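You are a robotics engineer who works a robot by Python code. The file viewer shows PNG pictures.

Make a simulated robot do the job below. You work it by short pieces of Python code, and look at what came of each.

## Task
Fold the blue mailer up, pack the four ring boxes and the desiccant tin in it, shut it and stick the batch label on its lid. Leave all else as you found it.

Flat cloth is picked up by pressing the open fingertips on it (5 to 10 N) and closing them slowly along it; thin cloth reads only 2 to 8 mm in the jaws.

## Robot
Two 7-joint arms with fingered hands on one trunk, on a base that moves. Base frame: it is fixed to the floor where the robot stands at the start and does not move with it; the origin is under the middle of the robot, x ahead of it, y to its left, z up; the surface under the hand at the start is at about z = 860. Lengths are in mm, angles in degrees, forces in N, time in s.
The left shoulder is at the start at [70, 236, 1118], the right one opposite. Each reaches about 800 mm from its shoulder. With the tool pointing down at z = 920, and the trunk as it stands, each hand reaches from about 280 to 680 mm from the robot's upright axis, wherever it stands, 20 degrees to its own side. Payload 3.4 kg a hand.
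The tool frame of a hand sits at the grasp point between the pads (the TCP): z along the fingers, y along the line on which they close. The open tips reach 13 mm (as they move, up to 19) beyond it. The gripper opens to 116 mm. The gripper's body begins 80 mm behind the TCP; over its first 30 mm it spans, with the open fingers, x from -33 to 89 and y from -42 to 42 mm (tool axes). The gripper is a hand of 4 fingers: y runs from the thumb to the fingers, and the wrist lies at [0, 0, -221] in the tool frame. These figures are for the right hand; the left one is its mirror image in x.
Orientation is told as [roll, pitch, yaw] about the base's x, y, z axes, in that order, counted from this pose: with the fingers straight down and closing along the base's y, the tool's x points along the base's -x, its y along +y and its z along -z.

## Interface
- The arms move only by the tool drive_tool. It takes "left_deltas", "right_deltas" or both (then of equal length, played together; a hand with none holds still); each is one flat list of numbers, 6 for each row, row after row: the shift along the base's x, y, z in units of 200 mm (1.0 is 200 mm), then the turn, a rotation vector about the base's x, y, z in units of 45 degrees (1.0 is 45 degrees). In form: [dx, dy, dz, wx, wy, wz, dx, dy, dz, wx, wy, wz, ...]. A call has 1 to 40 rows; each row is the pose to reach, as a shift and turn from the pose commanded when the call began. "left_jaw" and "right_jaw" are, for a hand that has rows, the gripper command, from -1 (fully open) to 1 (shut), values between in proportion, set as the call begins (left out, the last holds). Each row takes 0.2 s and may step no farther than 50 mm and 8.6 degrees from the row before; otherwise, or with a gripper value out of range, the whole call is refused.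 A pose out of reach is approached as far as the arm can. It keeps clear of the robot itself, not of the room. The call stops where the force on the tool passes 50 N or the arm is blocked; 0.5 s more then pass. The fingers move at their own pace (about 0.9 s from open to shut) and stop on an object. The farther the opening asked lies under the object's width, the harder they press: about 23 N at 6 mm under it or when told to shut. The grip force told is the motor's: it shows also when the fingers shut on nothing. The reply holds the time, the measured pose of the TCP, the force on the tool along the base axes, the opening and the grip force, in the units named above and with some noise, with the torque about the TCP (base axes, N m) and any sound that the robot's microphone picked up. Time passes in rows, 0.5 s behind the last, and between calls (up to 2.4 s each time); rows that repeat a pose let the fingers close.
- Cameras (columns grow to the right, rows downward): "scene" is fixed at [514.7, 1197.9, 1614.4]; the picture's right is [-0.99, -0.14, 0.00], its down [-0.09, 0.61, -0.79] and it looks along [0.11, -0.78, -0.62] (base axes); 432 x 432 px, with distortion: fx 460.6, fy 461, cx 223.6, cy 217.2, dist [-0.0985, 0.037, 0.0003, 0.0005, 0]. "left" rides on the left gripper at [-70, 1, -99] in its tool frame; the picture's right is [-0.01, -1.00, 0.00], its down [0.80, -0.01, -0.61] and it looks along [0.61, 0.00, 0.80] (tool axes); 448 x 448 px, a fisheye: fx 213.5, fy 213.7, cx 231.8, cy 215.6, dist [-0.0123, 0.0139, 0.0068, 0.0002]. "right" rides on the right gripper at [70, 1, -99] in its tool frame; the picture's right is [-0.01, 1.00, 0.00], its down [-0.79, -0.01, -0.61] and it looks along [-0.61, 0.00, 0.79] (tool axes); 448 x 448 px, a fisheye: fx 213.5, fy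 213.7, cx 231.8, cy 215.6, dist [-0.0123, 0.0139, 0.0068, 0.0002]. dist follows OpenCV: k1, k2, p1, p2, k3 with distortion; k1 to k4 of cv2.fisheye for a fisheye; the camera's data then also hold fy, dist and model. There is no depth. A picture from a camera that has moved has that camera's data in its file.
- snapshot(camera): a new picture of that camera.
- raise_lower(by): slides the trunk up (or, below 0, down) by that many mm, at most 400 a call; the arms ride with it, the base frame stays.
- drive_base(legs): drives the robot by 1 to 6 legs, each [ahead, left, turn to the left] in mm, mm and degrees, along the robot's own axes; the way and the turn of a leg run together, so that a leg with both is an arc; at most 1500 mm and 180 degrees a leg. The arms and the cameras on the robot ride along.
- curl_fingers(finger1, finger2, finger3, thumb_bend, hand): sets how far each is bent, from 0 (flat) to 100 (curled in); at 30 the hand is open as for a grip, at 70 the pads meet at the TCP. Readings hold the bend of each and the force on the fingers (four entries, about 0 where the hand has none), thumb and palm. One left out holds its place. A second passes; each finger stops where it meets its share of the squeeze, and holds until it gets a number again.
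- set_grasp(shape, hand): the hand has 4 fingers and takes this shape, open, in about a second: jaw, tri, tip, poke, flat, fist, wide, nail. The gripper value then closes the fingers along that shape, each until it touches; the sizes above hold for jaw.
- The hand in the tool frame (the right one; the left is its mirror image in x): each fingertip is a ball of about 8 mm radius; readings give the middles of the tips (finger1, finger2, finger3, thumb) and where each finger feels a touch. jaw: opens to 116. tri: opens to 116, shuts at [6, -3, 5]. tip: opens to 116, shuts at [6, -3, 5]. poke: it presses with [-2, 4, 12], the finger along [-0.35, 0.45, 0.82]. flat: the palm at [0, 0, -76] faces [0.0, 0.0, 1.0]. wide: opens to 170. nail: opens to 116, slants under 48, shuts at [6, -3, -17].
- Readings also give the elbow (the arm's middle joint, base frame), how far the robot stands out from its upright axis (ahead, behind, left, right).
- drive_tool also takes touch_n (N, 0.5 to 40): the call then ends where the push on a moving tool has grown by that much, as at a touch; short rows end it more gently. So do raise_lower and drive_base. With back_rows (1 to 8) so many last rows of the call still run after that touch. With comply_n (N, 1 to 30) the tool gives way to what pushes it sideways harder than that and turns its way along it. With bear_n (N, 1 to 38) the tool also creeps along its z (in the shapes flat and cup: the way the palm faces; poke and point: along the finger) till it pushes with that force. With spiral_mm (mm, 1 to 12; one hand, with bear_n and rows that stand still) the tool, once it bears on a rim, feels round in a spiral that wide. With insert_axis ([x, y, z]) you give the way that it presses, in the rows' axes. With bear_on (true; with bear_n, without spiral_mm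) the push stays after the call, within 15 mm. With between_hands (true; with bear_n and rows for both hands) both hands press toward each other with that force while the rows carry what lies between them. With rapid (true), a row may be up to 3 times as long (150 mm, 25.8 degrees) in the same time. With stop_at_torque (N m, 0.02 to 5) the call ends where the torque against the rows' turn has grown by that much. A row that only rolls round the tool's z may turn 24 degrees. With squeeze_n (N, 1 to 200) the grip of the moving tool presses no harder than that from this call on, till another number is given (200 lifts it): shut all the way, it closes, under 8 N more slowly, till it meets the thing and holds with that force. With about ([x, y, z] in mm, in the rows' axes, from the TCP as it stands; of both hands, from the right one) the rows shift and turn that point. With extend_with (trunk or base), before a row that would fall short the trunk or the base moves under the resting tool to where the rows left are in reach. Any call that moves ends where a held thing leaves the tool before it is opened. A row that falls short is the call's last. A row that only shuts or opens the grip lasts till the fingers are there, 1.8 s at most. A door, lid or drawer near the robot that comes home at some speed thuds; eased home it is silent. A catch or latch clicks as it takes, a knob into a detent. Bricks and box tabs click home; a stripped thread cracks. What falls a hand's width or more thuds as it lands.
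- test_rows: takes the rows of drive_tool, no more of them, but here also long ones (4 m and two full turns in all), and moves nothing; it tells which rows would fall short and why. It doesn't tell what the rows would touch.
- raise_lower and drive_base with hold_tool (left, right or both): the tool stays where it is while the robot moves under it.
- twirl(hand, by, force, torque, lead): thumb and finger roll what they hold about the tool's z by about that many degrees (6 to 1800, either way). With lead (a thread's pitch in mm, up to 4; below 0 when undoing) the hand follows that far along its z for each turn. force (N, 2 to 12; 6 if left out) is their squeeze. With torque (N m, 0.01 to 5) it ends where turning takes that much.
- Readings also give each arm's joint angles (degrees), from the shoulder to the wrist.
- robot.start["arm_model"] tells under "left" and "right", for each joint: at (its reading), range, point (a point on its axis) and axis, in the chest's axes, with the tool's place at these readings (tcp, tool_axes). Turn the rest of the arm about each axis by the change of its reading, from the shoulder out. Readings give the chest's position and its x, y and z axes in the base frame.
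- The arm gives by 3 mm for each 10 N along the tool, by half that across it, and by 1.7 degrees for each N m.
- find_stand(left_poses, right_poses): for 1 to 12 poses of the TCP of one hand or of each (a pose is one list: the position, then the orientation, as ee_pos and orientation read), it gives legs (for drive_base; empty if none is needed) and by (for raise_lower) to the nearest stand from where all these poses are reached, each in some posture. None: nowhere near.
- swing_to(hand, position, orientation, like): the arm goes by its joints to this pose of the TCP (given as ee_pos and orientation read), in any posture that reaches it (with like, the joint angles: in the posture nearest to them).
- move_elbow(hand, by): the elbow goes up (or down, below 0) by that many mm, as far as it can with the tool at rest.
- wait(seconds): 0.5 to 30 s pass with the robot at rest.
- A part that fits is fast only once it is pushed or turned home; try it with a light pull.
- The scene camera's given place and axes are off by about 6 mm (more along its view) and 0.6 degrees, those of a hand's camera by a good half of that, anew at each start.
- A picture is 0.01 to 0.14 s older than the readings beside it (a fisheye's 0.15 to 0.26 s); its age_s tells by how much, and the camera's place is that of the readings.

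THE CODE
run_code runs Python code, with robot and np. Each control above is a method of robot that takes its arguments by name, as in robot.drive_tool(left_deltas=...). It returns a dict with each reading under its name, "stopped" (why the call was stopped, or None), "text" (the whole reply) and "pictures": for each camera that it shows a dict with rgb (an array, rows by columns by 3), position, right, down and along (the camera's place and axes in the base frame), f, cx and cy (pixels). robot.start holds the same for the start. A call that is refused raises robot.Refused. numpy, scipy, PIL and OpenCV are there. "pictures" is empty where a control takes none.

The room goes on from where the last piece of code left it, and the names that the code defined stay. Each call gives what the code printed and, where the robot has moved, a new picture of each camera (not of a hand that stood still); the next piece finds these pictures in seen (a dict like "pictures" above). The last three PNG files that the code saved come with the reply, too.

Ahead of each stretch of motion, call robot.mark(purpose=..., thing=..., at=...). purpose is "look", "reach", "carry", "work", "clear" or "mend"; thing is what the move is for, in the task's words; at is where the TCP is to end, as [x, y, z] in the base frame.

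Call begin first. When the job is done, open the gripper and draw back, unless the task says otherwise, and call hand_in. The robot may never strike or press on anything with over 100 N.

Request:
begin()

```text
The code runs in /workdir/runs/start0.
clock: 0.0
left_ee_pos: [436.5, 330.1, 1095.0]
left_orientation: [-0.1, 0.1, 0.1]
left_contact_force: [-0.1, 0.5, 0.0]
left_torque: [0.01, 0.01, 0.02]
left_width: 116.0
left_grasp_force: 0.2
left_shape: jaw
left_bend: [30.0, 30.0, 30.0, 30.0]
left_finger forces: [0.1, 0.0, 0.1, 0.1, 0.1, 0.1]
left_fingertips: [[-18.6, 65.6, 5.7], [19.1, 66.3, 5.0], [18.6, -66.6, 5.4], [-18.8, -66.8, 5.3]]
left_joint angles: [115.0, 64.3, -85.2, 97.4, -74.7, 115.3, -53.0]
left_elbow: [200.9, 473.1, 1183.1]
right_ee_pos: [520.1, -106.7, 1149.5]
right_orientation: [0.0, 0.1, 0.1]
right_contact_force: [0.0, -0.1, 0.0]
right_torque: [-0.02, -0.01, -0.04]
right_width: 115.6
right_grasp_force: 0.1
right_shape: jaw
right_bend: [30.0, 30.0, 30.0, 30.0]
right_finger forces: [0.1, 0.0, 0.0, 0.0, 0.0, 0.0]
right_fingertips: [[18.5, 66.0, 4.6], [-18.9, 66.1, 5.0], [-19.4, -66.7, 5.3], [19.1, -65.9, 4.6]]
right_joint angles: [114.8, 17.1, -81.2, 59.7, 103.6, -115.2, -42.5]
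right_elbow: [311.8, -292.1, 1235.7]
trunk travel left (down, up): [-625.0, 315.0]
robot x, y, heading: [-2.2, -1.3, 0.1]
stands out: [571.0, 263.0, 536.0, 358.0]
chest position: [3.0, 1.7, 1118.1]
chest axes: [[1.0, 0.0, -0.0029], [0.0, 1.0, -0.0009], [0.0029, 0.0009, 1.0]]
at 0 s; pictures: scene, right, left
```

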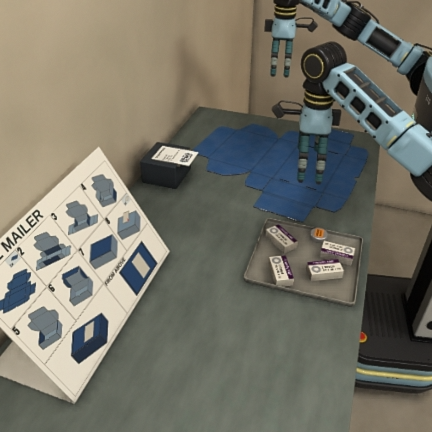

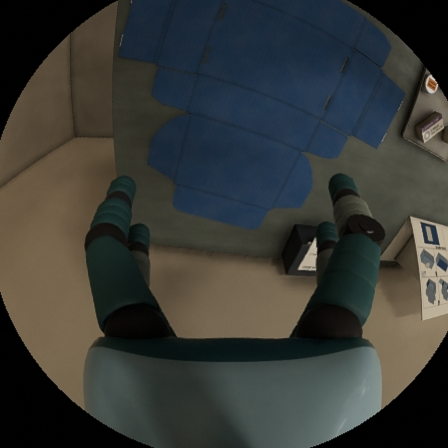

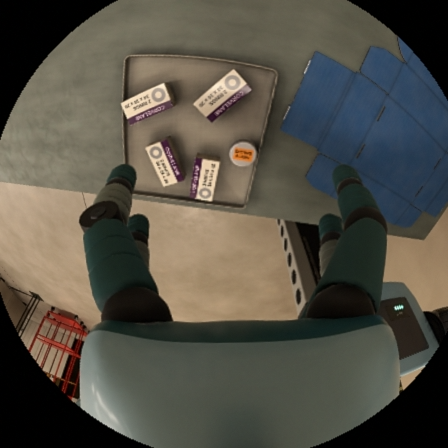

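```python
import numpy as np, cv2, os
from PIL import Image
print(robot.start.keys())
P=robot.start['pictures']
for k,v in P.items():
    print(k,{a:(b if a!='rgb' else b.shape) for a,b in v.items()})
def up(img,name,box=None,s=3):
    if box is not None:
        x0,y0,x1,y1=box; img=img[y0:y1,x0:x1]
    Image.fromarray(cv2.resize(np.ascontiguousarray(img),None,fx=s,fy=s,interpolation=cv2.INTER_CUBIC)).save(name)
up(P['scene']['rgb'],'a.png',(0,140,180,410),5)
up(P['right']['rgb'],'b.png',(100,0,448,330),4)
up(P['left']['rgb'],'c.png',(100,0,448,260),4)
print(robot.start['arm_model'])
```

```text
dict_keys(['stopped', 'text', 'clock', 'left_ee_pos', 'left_orientation', 'left_contact_force', 'left_torque', 'left_width', 'left_grasp_force', 'left_shape', 'left_bend', 'left_finger forces', 'left_fingertips', 'left_joint angles', 'left_elbow', 'right_ee_pos', 'right_orientation', 'right_contact_force', 'right_torque', 'right_width', 'right_grasp_force', 'right_shape', 'right_bend', 'right_finger forces', 'right_fingertips', 'right_joint angles', 'right_elbow', 'trunk travel left (down, up)', 'robot x, y, heading', 'stands out', 'chest position', 'chest axes', 'pictures', 'arm_model'])
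scene {'position': array([ 514.7, 1197.9, 1614.4]), 'right': array([-0.9901, -0.1402,  0.    ]), 'down': array([-0.0868,  0.6131, -0.7852]), 'along': array([ 0.1101, -0.7775, -0.6192]), 'f': 460.6, 'cx': 223.6, 'cy': 217.2, 'fy': 461.0, 'dist': array([-0.0985,  0.037 ,  0.0003,  0.0005,  0.    ]), 'model': 'radial', 'age_s': 0.096, 'rgb': (432, 432, 3)}
right {'position': array([ 452.1, -105.5, 1247.2]), 'right': array([ 0.0076,  1.    , -0.002 ]), 'down': array([ 0.7955, -0.0049,  0.606 ]), 'along': array([ 0.606 , -0.0062, -0.7955]), 'f': 213.5, 'cx': 231.8, 'cy': 215.6, 'fy': 213.7, 'dist': array([-0.0123,  0.0139,  0.0068,  0.0002]), 'model': 'fisheye', 'age_s': 0.155, 'rgb': (448, 448, 3)}
left {'position': array([ 507.3,  330.1, 1193.8]), 'right': array([ 9.4e-03, -1.0e+00,  9.0e-04]), 'down': array([-0.7941, -0.0069,  0.6078]), 'along': array([-0.6077, -0.0065, -0.7942]), 'f': 213.5, 'cx': 231.8, 'cy': 215.6, 'fy': 213.7, 'dist': array([-0.0123,  0.0139,  0.0068,  0.0002]), 'model': 'fisheye', 'age_s': 0.185, 'rgb': (448, 448, 3)}
{'left': {'at': [115.02, 64.32, -85.21, 97.37, -74.65, 115.26, -53.02], 'range': [[-66.0, 170.0], [-23.0, 147.0], [-147.0, 147.0], [2.0, 144.0], [-164.0, 164.0], [-115.0, 115.0], [-172.0, 172.0]], 'point': [[66.7, 168.1, 0.4], [66.7, 235.0, 0.5], [98.9, 309.0, 15.7], [196.3, 469.1, 64.3], [280.3, 440.2, 113.0], [428.9, 327.9, 201.7], [429.2, 327.9, 146.7]], 'axis': [[0.0, -1.0, -0.0009], [-0.4256, -0.0009, 0.9049], [-0.3922, -0.901, -0.1853], [0.4922, -0.0354, -0.8698], [-0.7204, 0.5444, -0.4298], [0.6015, 0.7988, 0.0036], [-0.0048, -0.0009, 1.0]], 'slides': [False, False, False, False, False, False, False], 'tcp': [430.0, 328.1, -19.7], 'tool_axes': [[-1.0, 0.0, -0.0048], [0.0, 1.0, 0.0009], [0.0048, 0.0009, -1.0]]}, 'right': {'at': [114.77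, 17.06, -81.18, 59.67, 103.61, -115.22, -42.47], 'range': [[-66.0, 170.0], [-23.0, 147.0], [-147.0, 147.0], [2.0, 144.0], [-164.0, 164.0], [-115.0, 115.0], [-172.0, 172.0]], 'point': [[66.7, -170.2, 0.1], [66.7, -237.1, 0.1], [137.9, -261.2, 33.1], [309.5, -290.4, 117.8], [387.2, -246.6, 165.7], [512.9, -109.0, 254.3], [513.1, -108.9, 199.3]], 'axis': [[0.0, -1.0, -0.0009], [0.4217, 0.0009, -0.9068], [0.8668, -0.2938, 0.4028], [-0.4575, -0.1474, 0.8769], [0.6088, 0.6669, 0.4297], [0.7376, -0.6753, 0.0029], [0.0048, 0.0009, -1.0]], 'slides': [False, False, False, False, False, False, False], 'tcp': [513.9, -108.8, 32.9], 'tool_axes': [[-1.0, 0.0001, -0.0048], [0.0001, 1.0, 0.0009], [0.0048, 0.0009, -1.0]]}}
at 0 s; pictures: a.png, b.png, c.png
```

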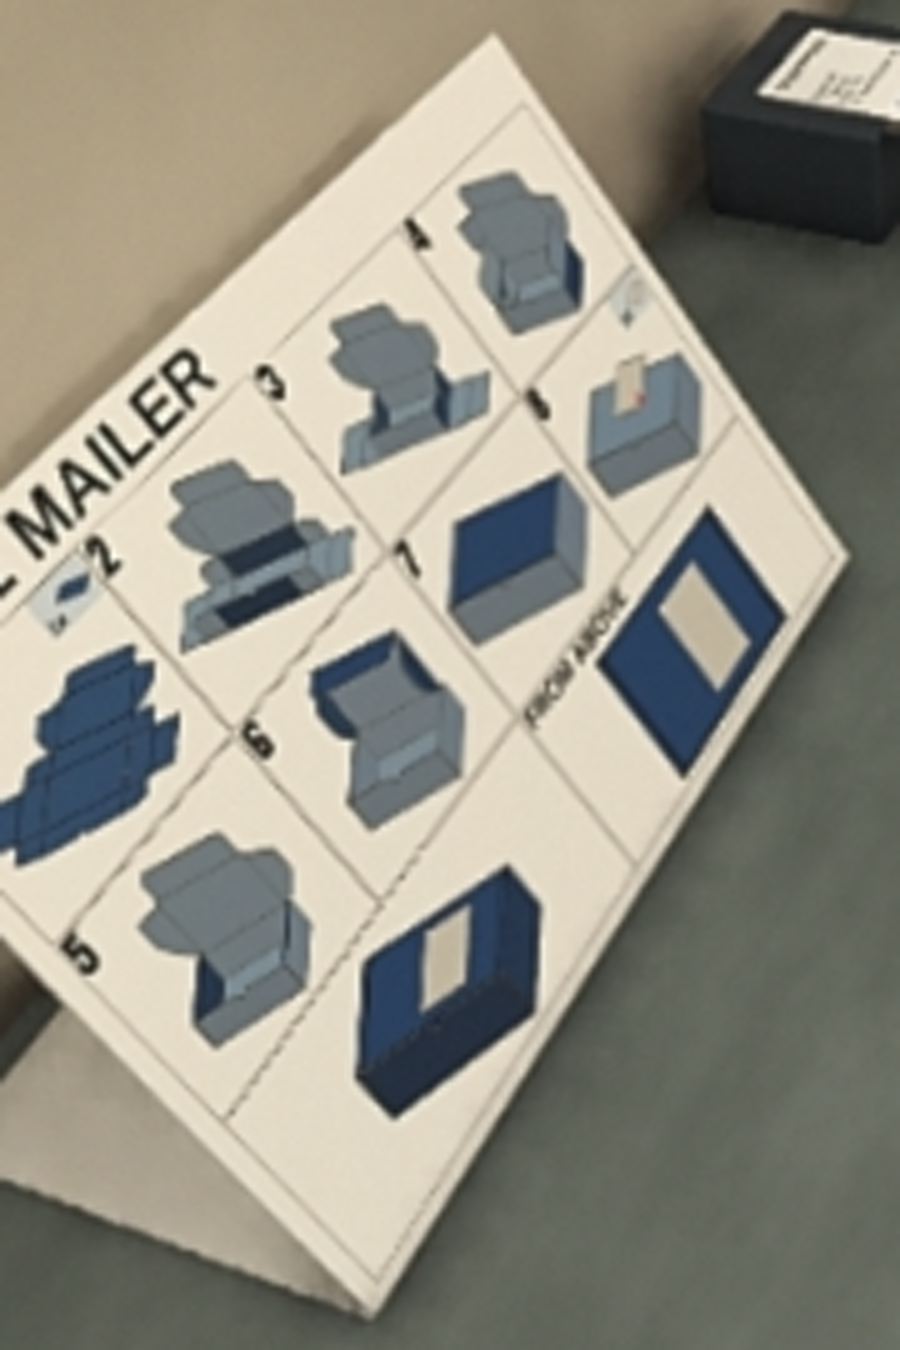

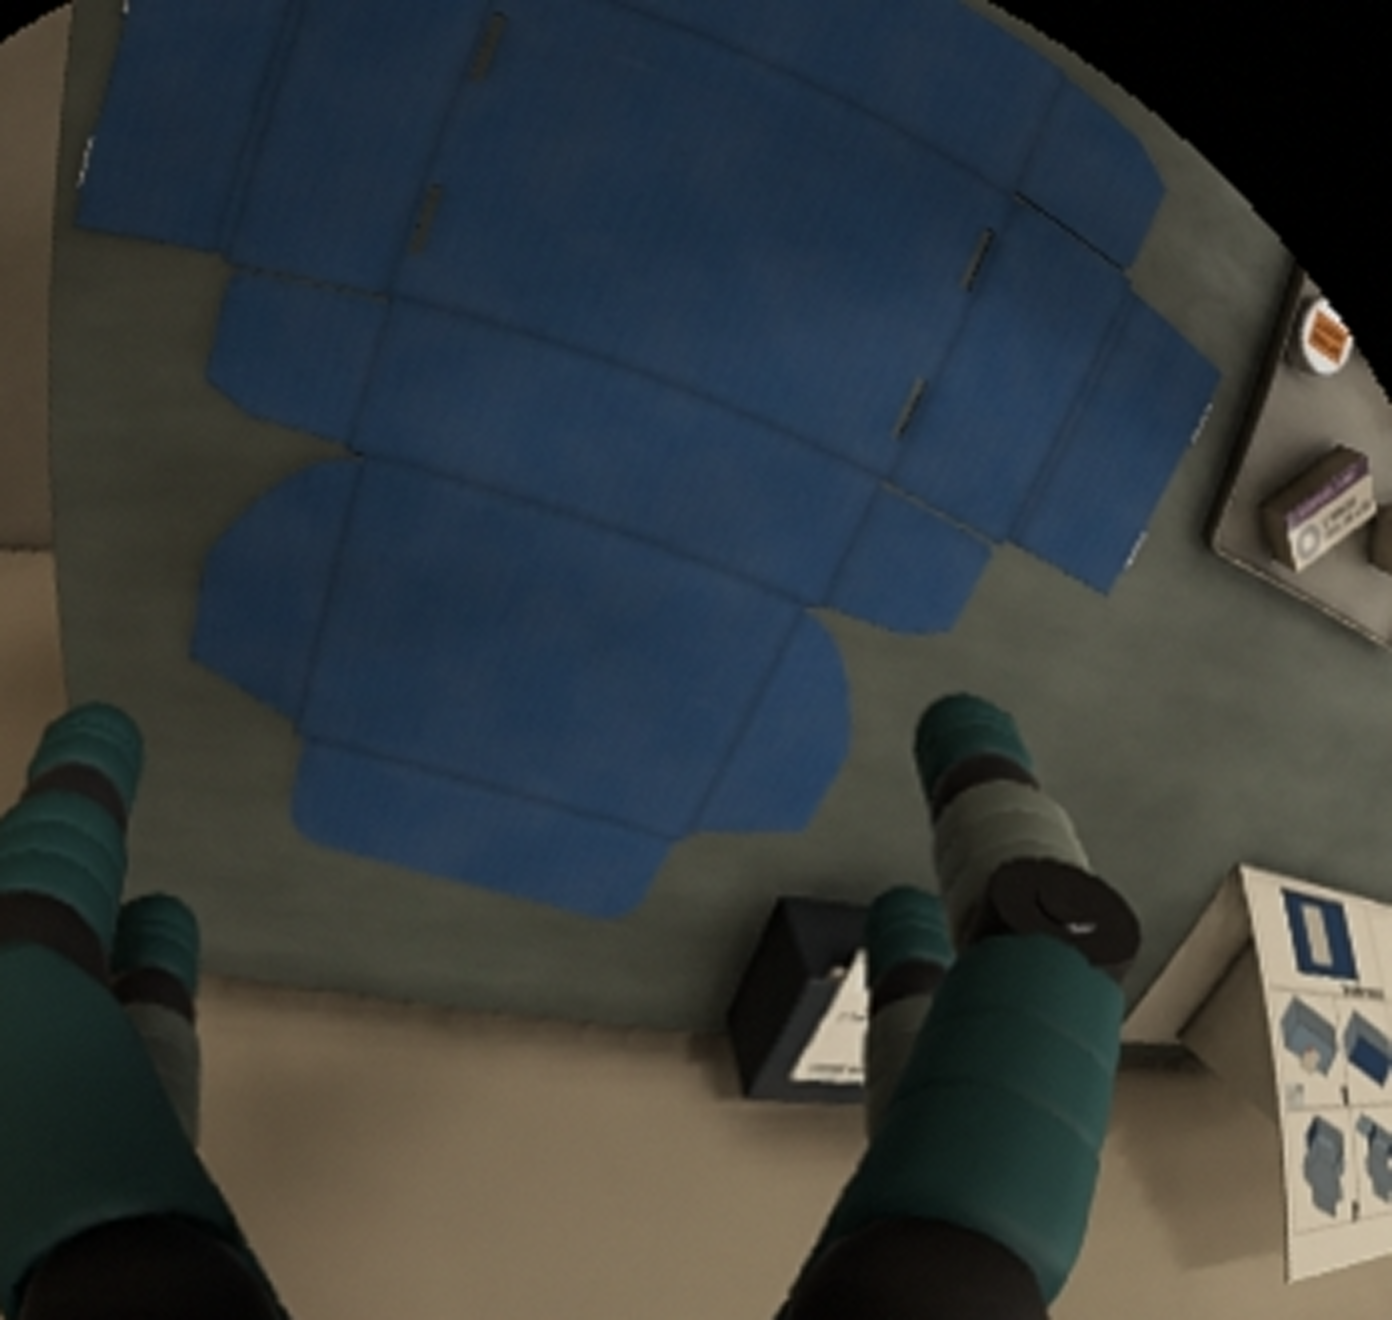

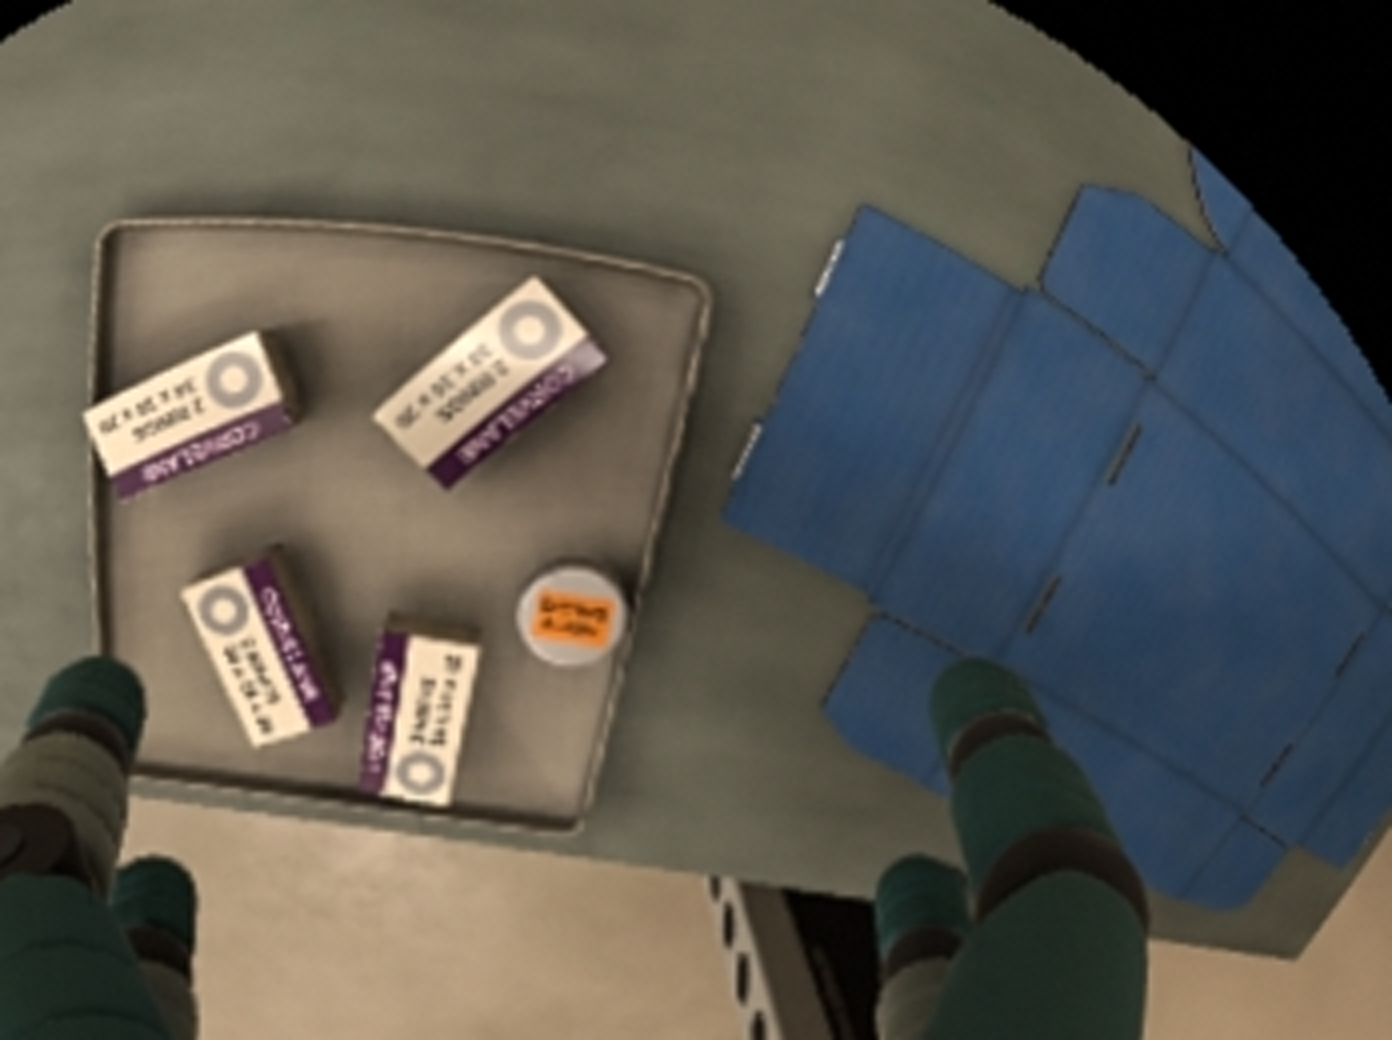

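```python
from scipy.spatial.transform import Rotation as Rot
def proj(c,X):
    X=np.asarray(X,float); d=X-c['position']
    x=d@c['right']; y=d@c['down']; z=d@c['along']
    k=c['dist']
    if c['model']=='fisheye':
        r=np.hypot(x,y)+1e-9; th=np.arctan2(r,z)
        td=th*(1+k[0]*th**2+k[1]*th**4+k[2]*th**6+k[3]*th**8)
        u=c['f']*td*x/r+c['cx']; v=c['fy']*td*y/r+c['cy']
    else:
        a=x/z;b=y/z;r2=a*a+b*b
        g=1+k[0]*r2+k[1]*r2**2+k[4]*r2**3
        u=c['f']*(a*g+2*k[2]*a*b+k[3]*(r2+2*a*a))+c['cx']; v=c['fy']*(b*g+k[2]*(r2+2*b*b)+2*k[3]*a*b)+c['cy']
    return np.stack([u,v],-1)
def ray(c,u,v):
    K=np.array([[c['f'],0,c['cx']],[0,c['fy'],c['cy']],[0,0,1]])
    k=c['dist']
    if c['model']=='fisheye':
        a=(u-c['cx'])/c['f']; b=(v-c['cy'])/c['fy']; td=np.hypot(a,b)+1e-12; th=td
        for i in range(30):
            f=th*(1+k[0]*th**2+k[1]*th**4+k[2]*th**6+k[3]*th**8)-td
            th-=f/(1+3*k[0]*th**2+5*k[1]*th**4+7*k[2]*th**6+9*k[3]*th**8)
        d=np.array([np.sin(th)*a/td,np.sin(th)*b/td,np.cos(th)])
    else:
        p=cv2.undistortPoints(np.array([[[u,v]]],float),K,np.array(k,float))[0,0]
        d=np.array([p[0],p[1],1.]); d/=np.linalg.norm(d)
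    return d[0]*c['right']+d[1]*c['down']+d[2]*c['along']
def hit(c,u,v,z):
    d=ray(c,u,v); return c['position']+d*(z-c['position'][2])/d[2]
def tri(obs):
    A=np.zeros((3,3));b=np.zeros(3)
    for c,u,v in obs:
        d=ray(c,u,v); M=np.eye(3)-np.outer(d,d); A+=M;b+=M@c['position']
    X=np.linalg.solve(A,b)
    return X,[np.round(proj(c,X)-[u,v],1) for c,u,v in obs]
def ortho(c,z,x0,x1,y0,y1,s=2,name=None,grid=50,gain=1.0):
    # picture up = +x, picture left = +y
    xs=x1-np.arange(int((x1-x0)*s))/s; ys=y1-np.arange(int((y1-y0)*s))/s
    Xg,Yg=np.meshgrid(xs,ys,indexing='ij')
    uv=proj(c,np.stack([Xg,Yg,np.full_like(Xg,z)],-1)).astype(np.float32)
    im=cv2.remap(c['rgb'],uv[...,0],uv[...,1],cv2.INTER_CUBIC)
    im=np.clip(im.astype(float)*gain,0,255).astype(np.uint8)
    if grid:
        for x in range(int(np.ceil(x0/grid)*grid),int(x1),grid):
            r=int(round((x1-x)*s)); cv2.putText(im,str(x),(2,r-2),0,0.45,(255,255,0),1)
            for y in range(int(np.ceil(y0/grid)*grid),int(y1),grid):
                cc=int(round((y1-y)*s)); cv2.drawMarker(im,(cc,r),(255,255,0),cv2.MARKER_CROSS,7,1)
        for y in range(int(np.ceil(y0/grid)*grid),int(y1),grid):
            cc=int(round((y1-y)*s)); cv2.putText(im,str(y),(cc-12,12),0,0.45,(255,255,0),1)
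    if name: Image.fromarray(im).save(name)
    return im
def avg(cam,n=6):
    cs=[robot.snapshot(camera=cam)['pictures'][cam] for i in range(n)]
    c=dict(cs[-1]); c['rgb']=np.mean([k['rgb'].astype(float) for k in cs],0).round().astype(np.uint8)
    for key in ['position','right','down','along']: c[key]=np.mean([k[key] for k in cs],0)
    return c
S0={k:avg(k) for k in ['scene','left','right']}
ortho(S0['right'],860,220,820,-350,350,2,'a.png',gain=1.7)
ortho(S0['left'],860,220,820,-250,450,2,'b.png',gain=1.3)
ortho(S0['scene'],860,220,820,-350,450,1.75,'c.png',gain=1.5)
```

```text
at 0 s; pictures: a.png, b.png, c.png
```

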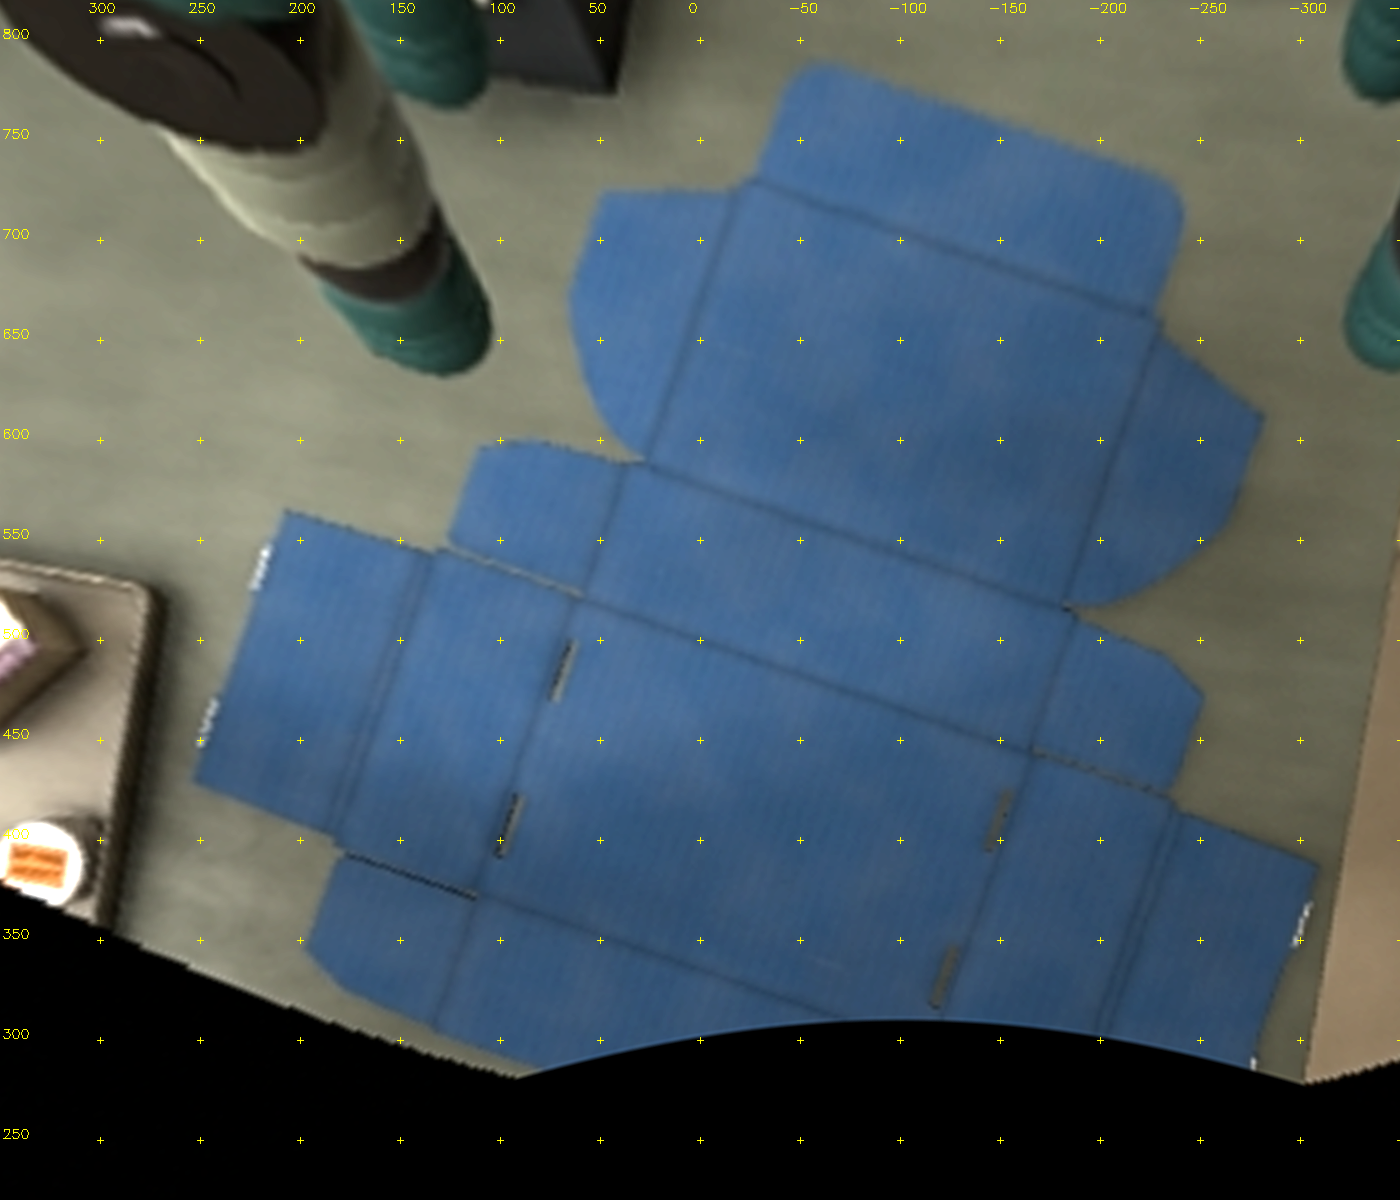

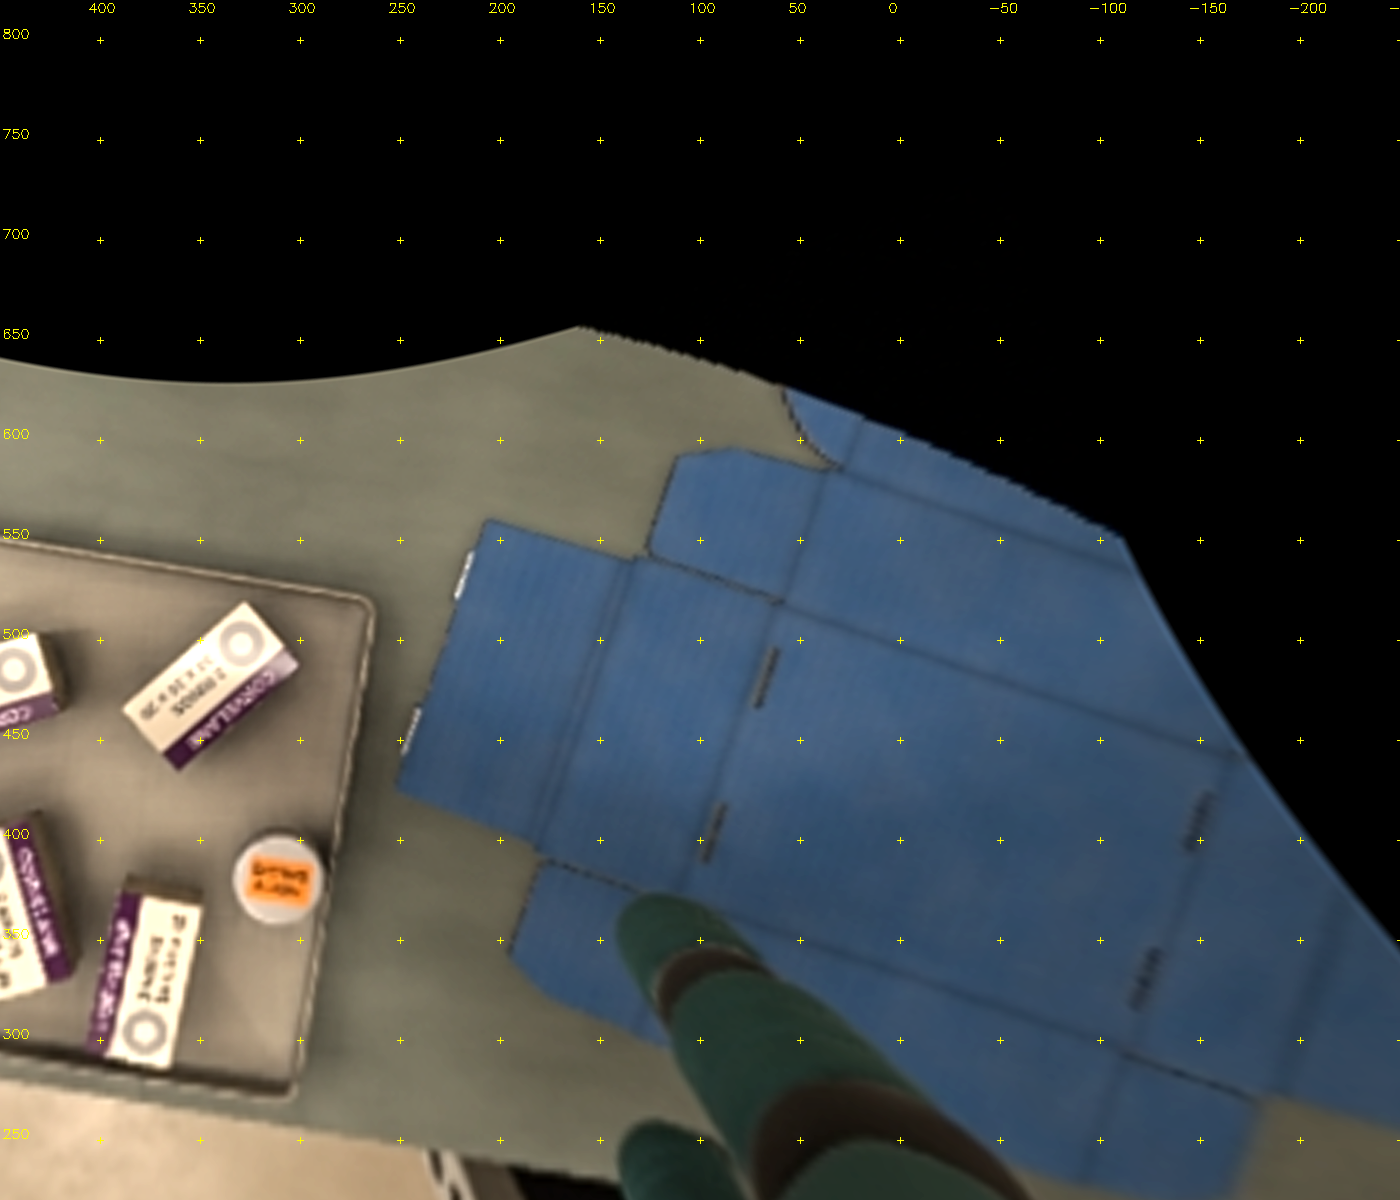

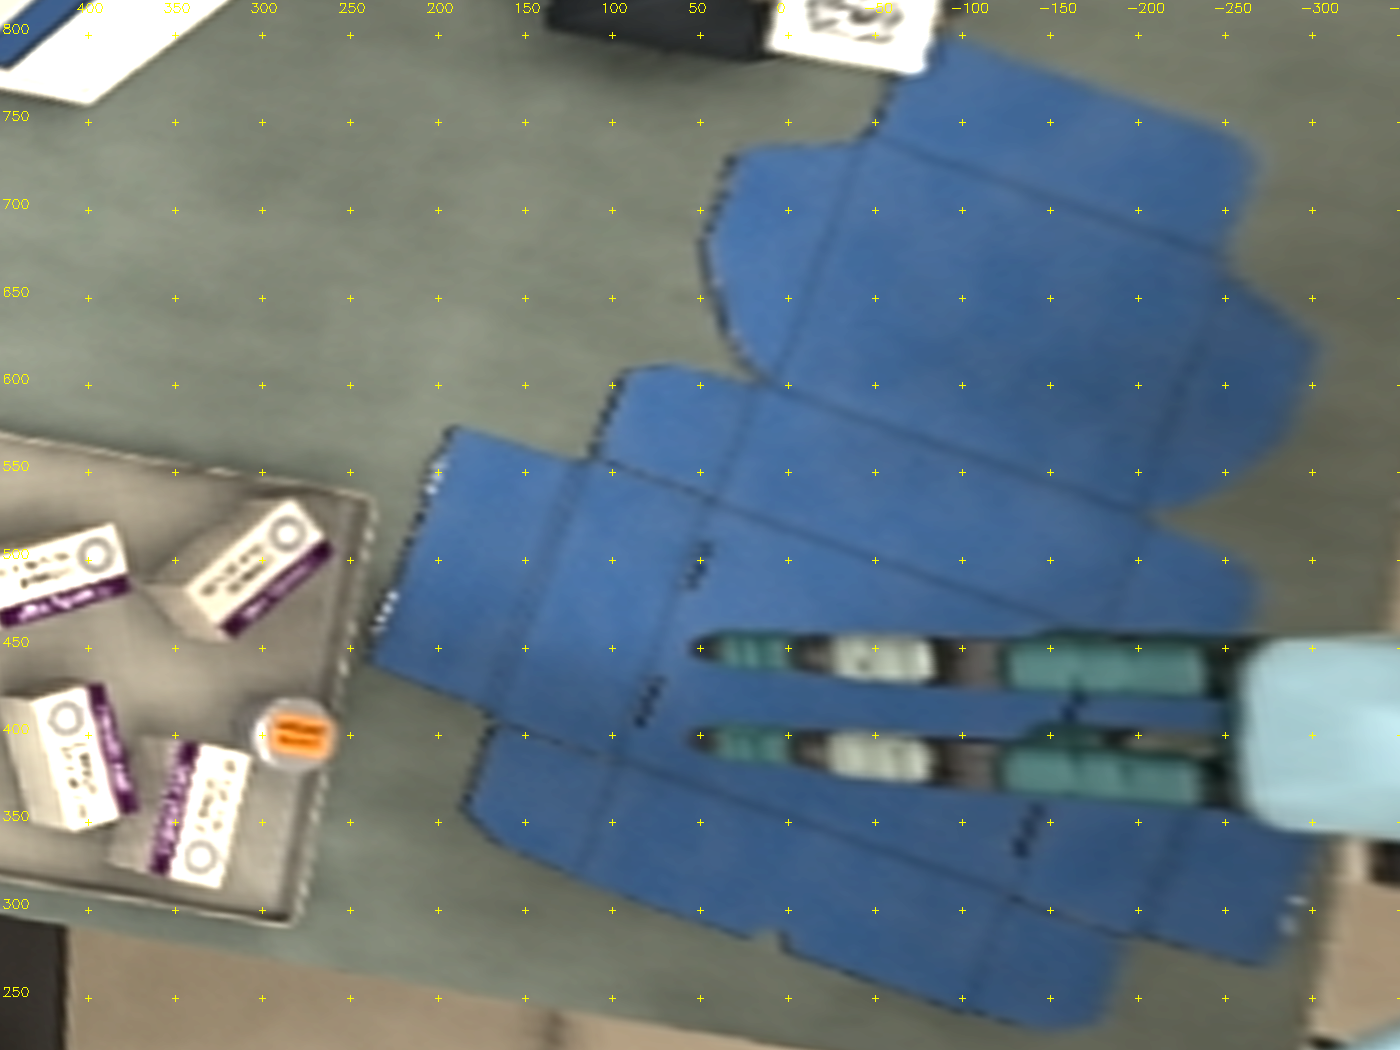

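```python
sc=avg('scene',16); S0['scene']=sc
K=np.array([[sc['f'],0,sc['cx']],[0,sc['fy'],sc['cy']],[0,0,1]])
# card: corners top-right (98.6,146.5), bottom right (170,251), bottom-left (74,403); left cut off
src=np.array([[493/5,33/5+140],[850/5,553/5+140],[372/5,1318/5+140]],float)
# 3D: bottom edge on table
A=hit(sc,*src[1],860); B=hit(sc,*src[2],860); print(A,B,np.linalg.norm(A-B))
e=(A-B)/np.linalg.norm(A-B)
d=ray(sc,*src[0]); t=((A-sc['position'])@e)/(d@e); T=sc['position']+t*d; print(T,np.linalg.norm(T-A))
h=T-A
W=np.linalg.norm(A-B);H=np.linalg.norm(h);s=3.2
uu,vv=np.meshgrid(np.arange(int(W*s))/s,np.arange(int(H*s))/s)
X=B+uu[...,None]*e+(1-vv[...,None]/H)*h
uv=proj(sc,X).astype(np.float32)
im=cv2.remap(sc['rgb'],uv[...,0],uv[...,1],cv2.INTER_LANCZOS4)
Image.fromarray(im).save('a.png')
up(sc['rgb'],'b.png',(130,115,230,200),12)
up(sc['rgb'],'c.png',(230,200,380,320),8)
```

```text
[759.30589017 398.36388041 860.        ] [836.64970995 817.23093998 860.        ] 425.9479781035259
[ 906.1905416   371.24162349 1120.98530015] 300.70591038583643
at 0 s; pictures: a.png, b.png, c.png
```

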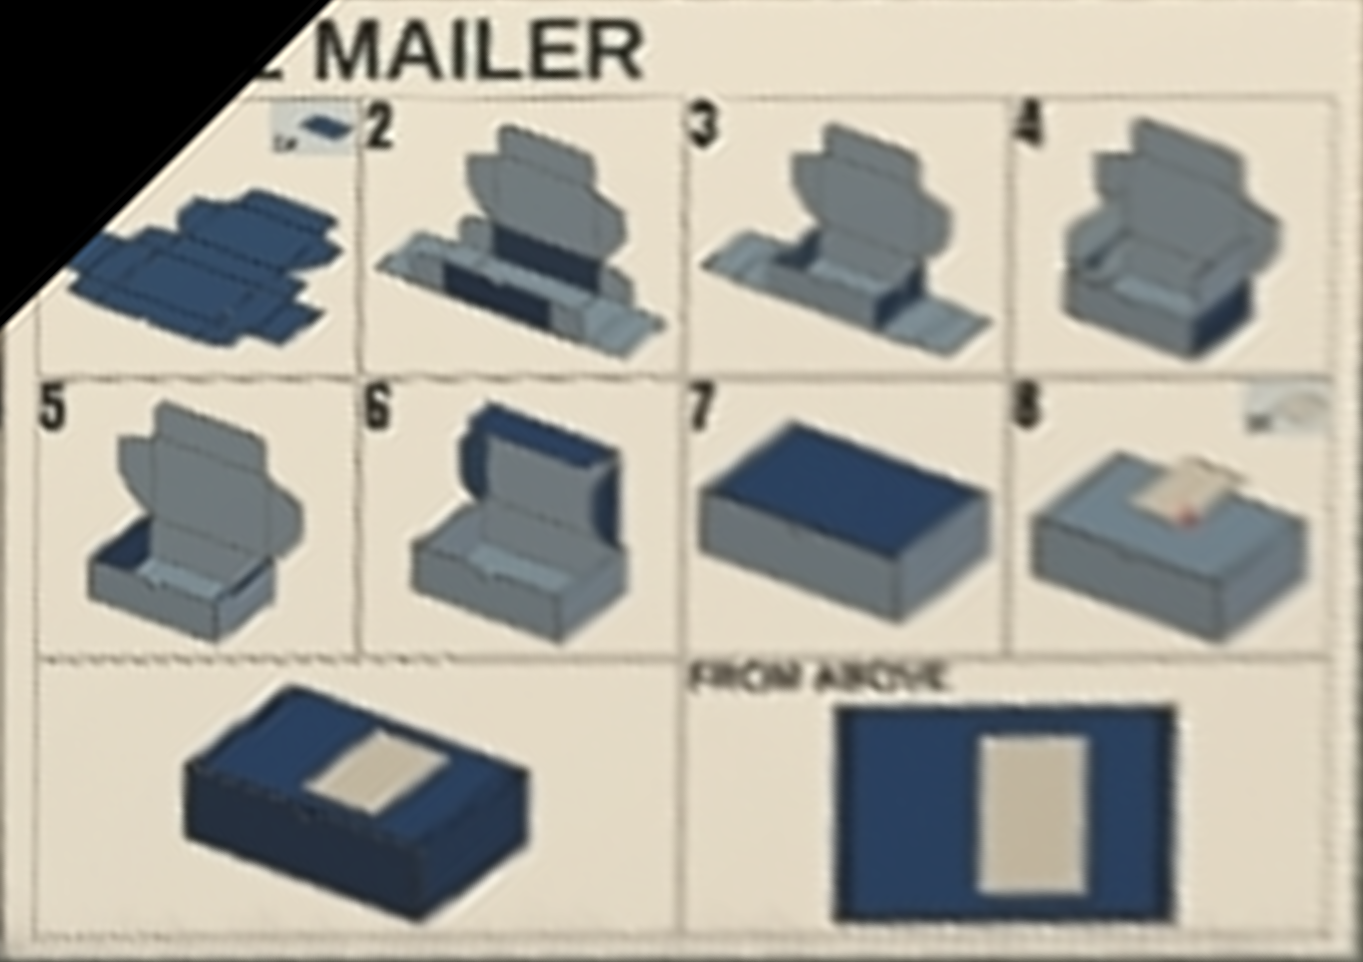

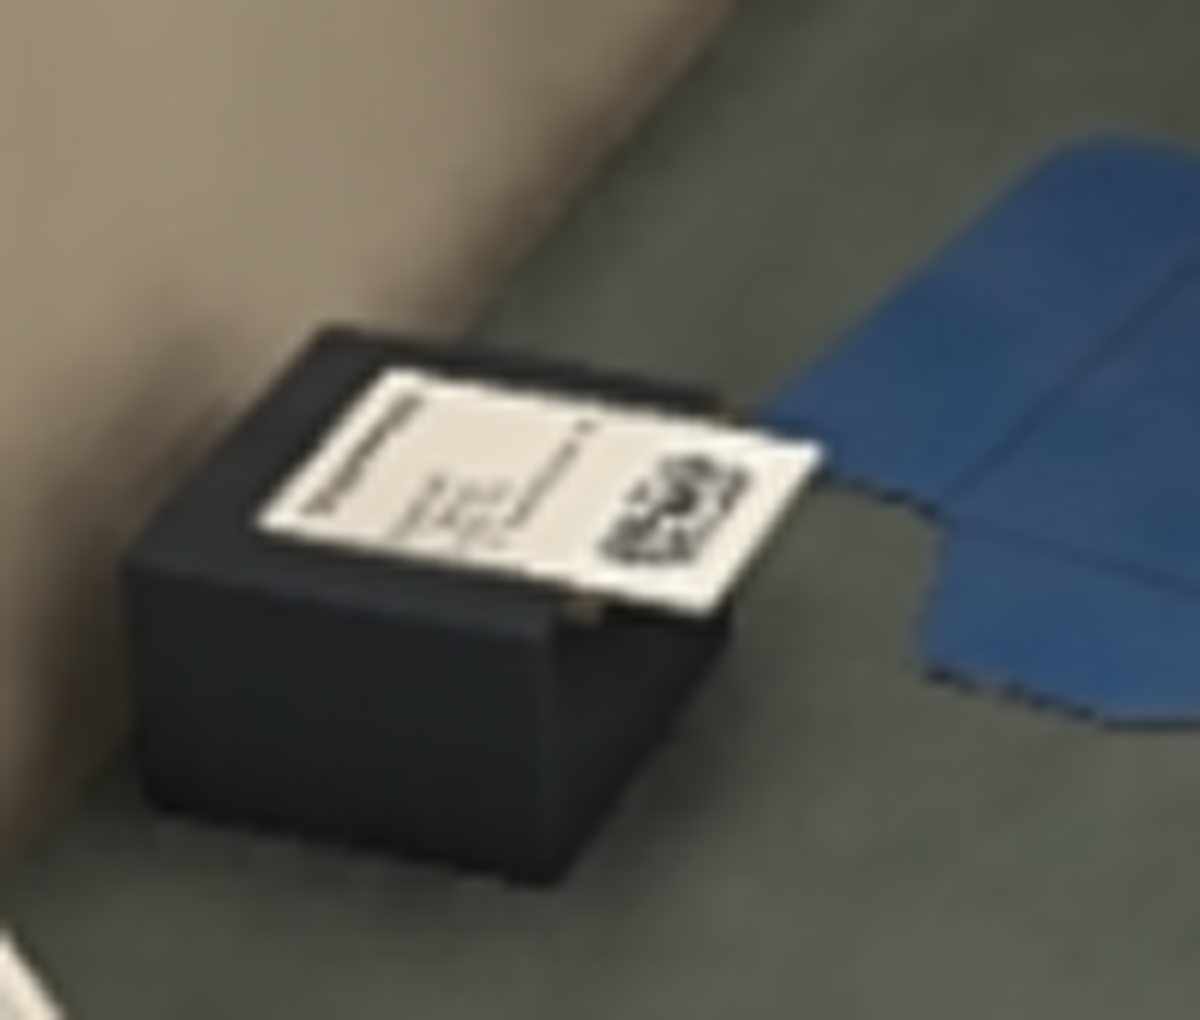

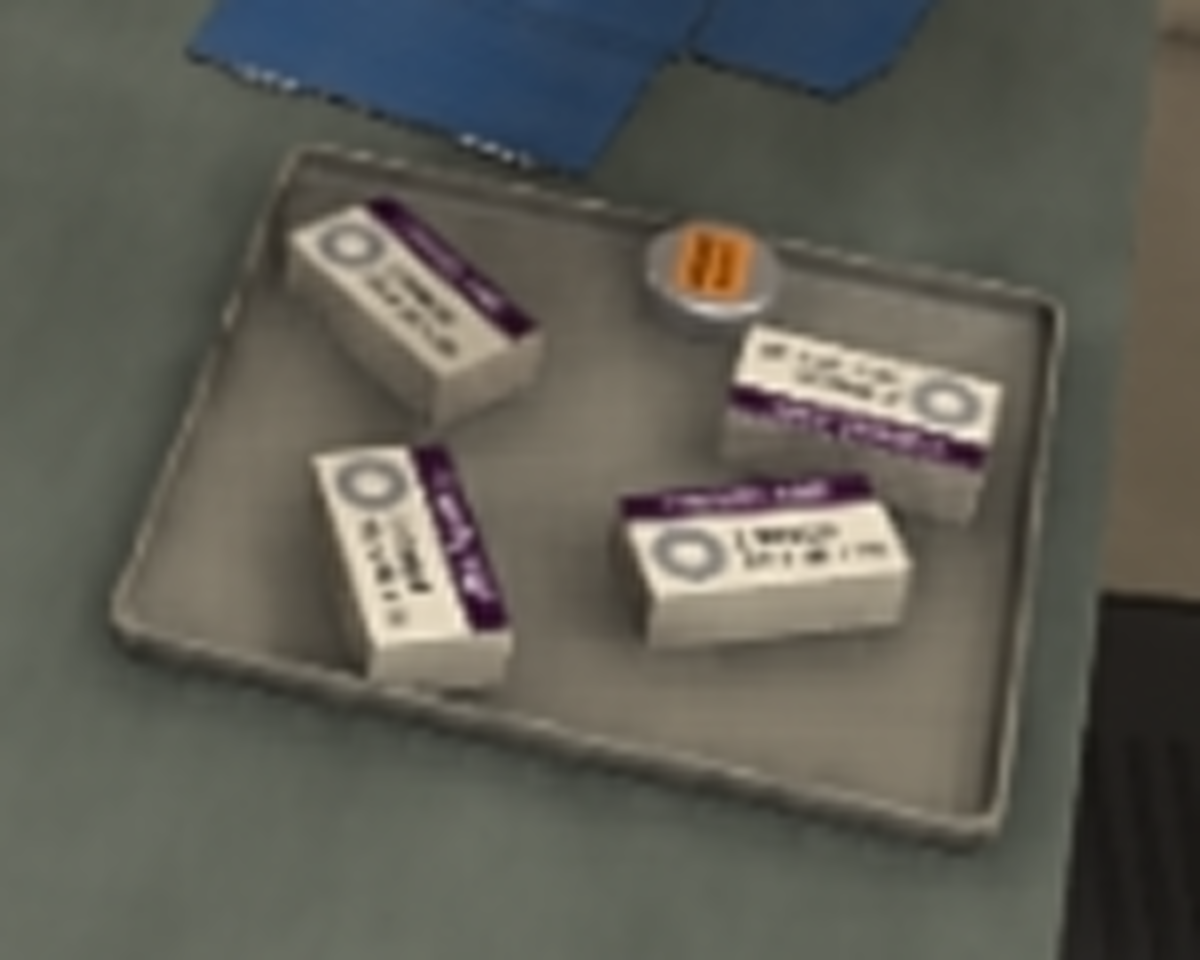

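```python
class Fr:
    def __init__(s,x,y,a,z=860.):
        s.o=np.array([x,y,z],float); s.a=a; s.R=Rot.from_euler('z',a,degrees=True).as_matrix()
    def w(s,p): return s.o+np.asarray(p,float)@s.R.T
    def b(s,p): return (np.asarray(p,float)-s.o)@s.R
def orthoB(c,F,w,u0,u1,v0,v1,s=2,name=None,grid=20,gain=1.5):
    us=u1-np.arange(int((u1-u0)*s))/s; vs=v1-np.arange(int((v1-v0)*s))/s
    U,V=np.meshgrid(us,vs,indexing='ij')
    uv=proj(c,F.w(np.stack([U,V,np.full_like(U,w)],-1))).astype(np.float32)
    im=cv2.remap(c['rgb'],uv[...,0],uv[...,1],cv2.INTER_CUBIC)
    im=np.clip(im.astype(float)*gain,0,255).astype(np.uint8)
    if grid:
        for x in range(int(np.ceil(u0/grid)*grid),int(u1),grid):
            r=int(round((u1-x)*s)); cv2.putText(im,str(x),(2,r+4),0,0.4,(255,255,0),1)
            for y in range(int(np.ceil(v0/grid)*grid),int(v1),grid):
                cc=int(round((v1-y)*s)); cv2.circle(im,(cc,r),1,(255,255,0),-1)
        for y in range(int(np.ceil(v0/grid)*grid),int(v1),grid):
            cc=int(round((v1-y)*s)); cv2.putText(im,str(y),(cc-12,12),0,0.35,(255,255,0),1)
    if name: Image.fromarray(im).save(name)
    return im
B=Fr(408,-27,-19.4)
orthoB(S0['right'],B,3,-180,400,-300,300,2.5,'a.png',gain=2)
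orthoB(S0['left'],B,3,-260,200,-300,300,2.5,'b.png',gain=1.6)
im=np.hstack([cv2.resize(S0['right']['rgb'][165:345,75:185],None,fx=6,fy=6,interpolation=cv2.INTER_CUBIC),cv2.resize(S0['right']['rgb'][165:345,285:395],None,fx=6,fy=6,interpolation=cv2.INTER_CUBIC)])
Image.fromarray(np.clip(im*1.8,0,255).astype(np.uint8)).save('c.png')
```

```text
at 0 s; pictures: a.png, b.png, c.png
```

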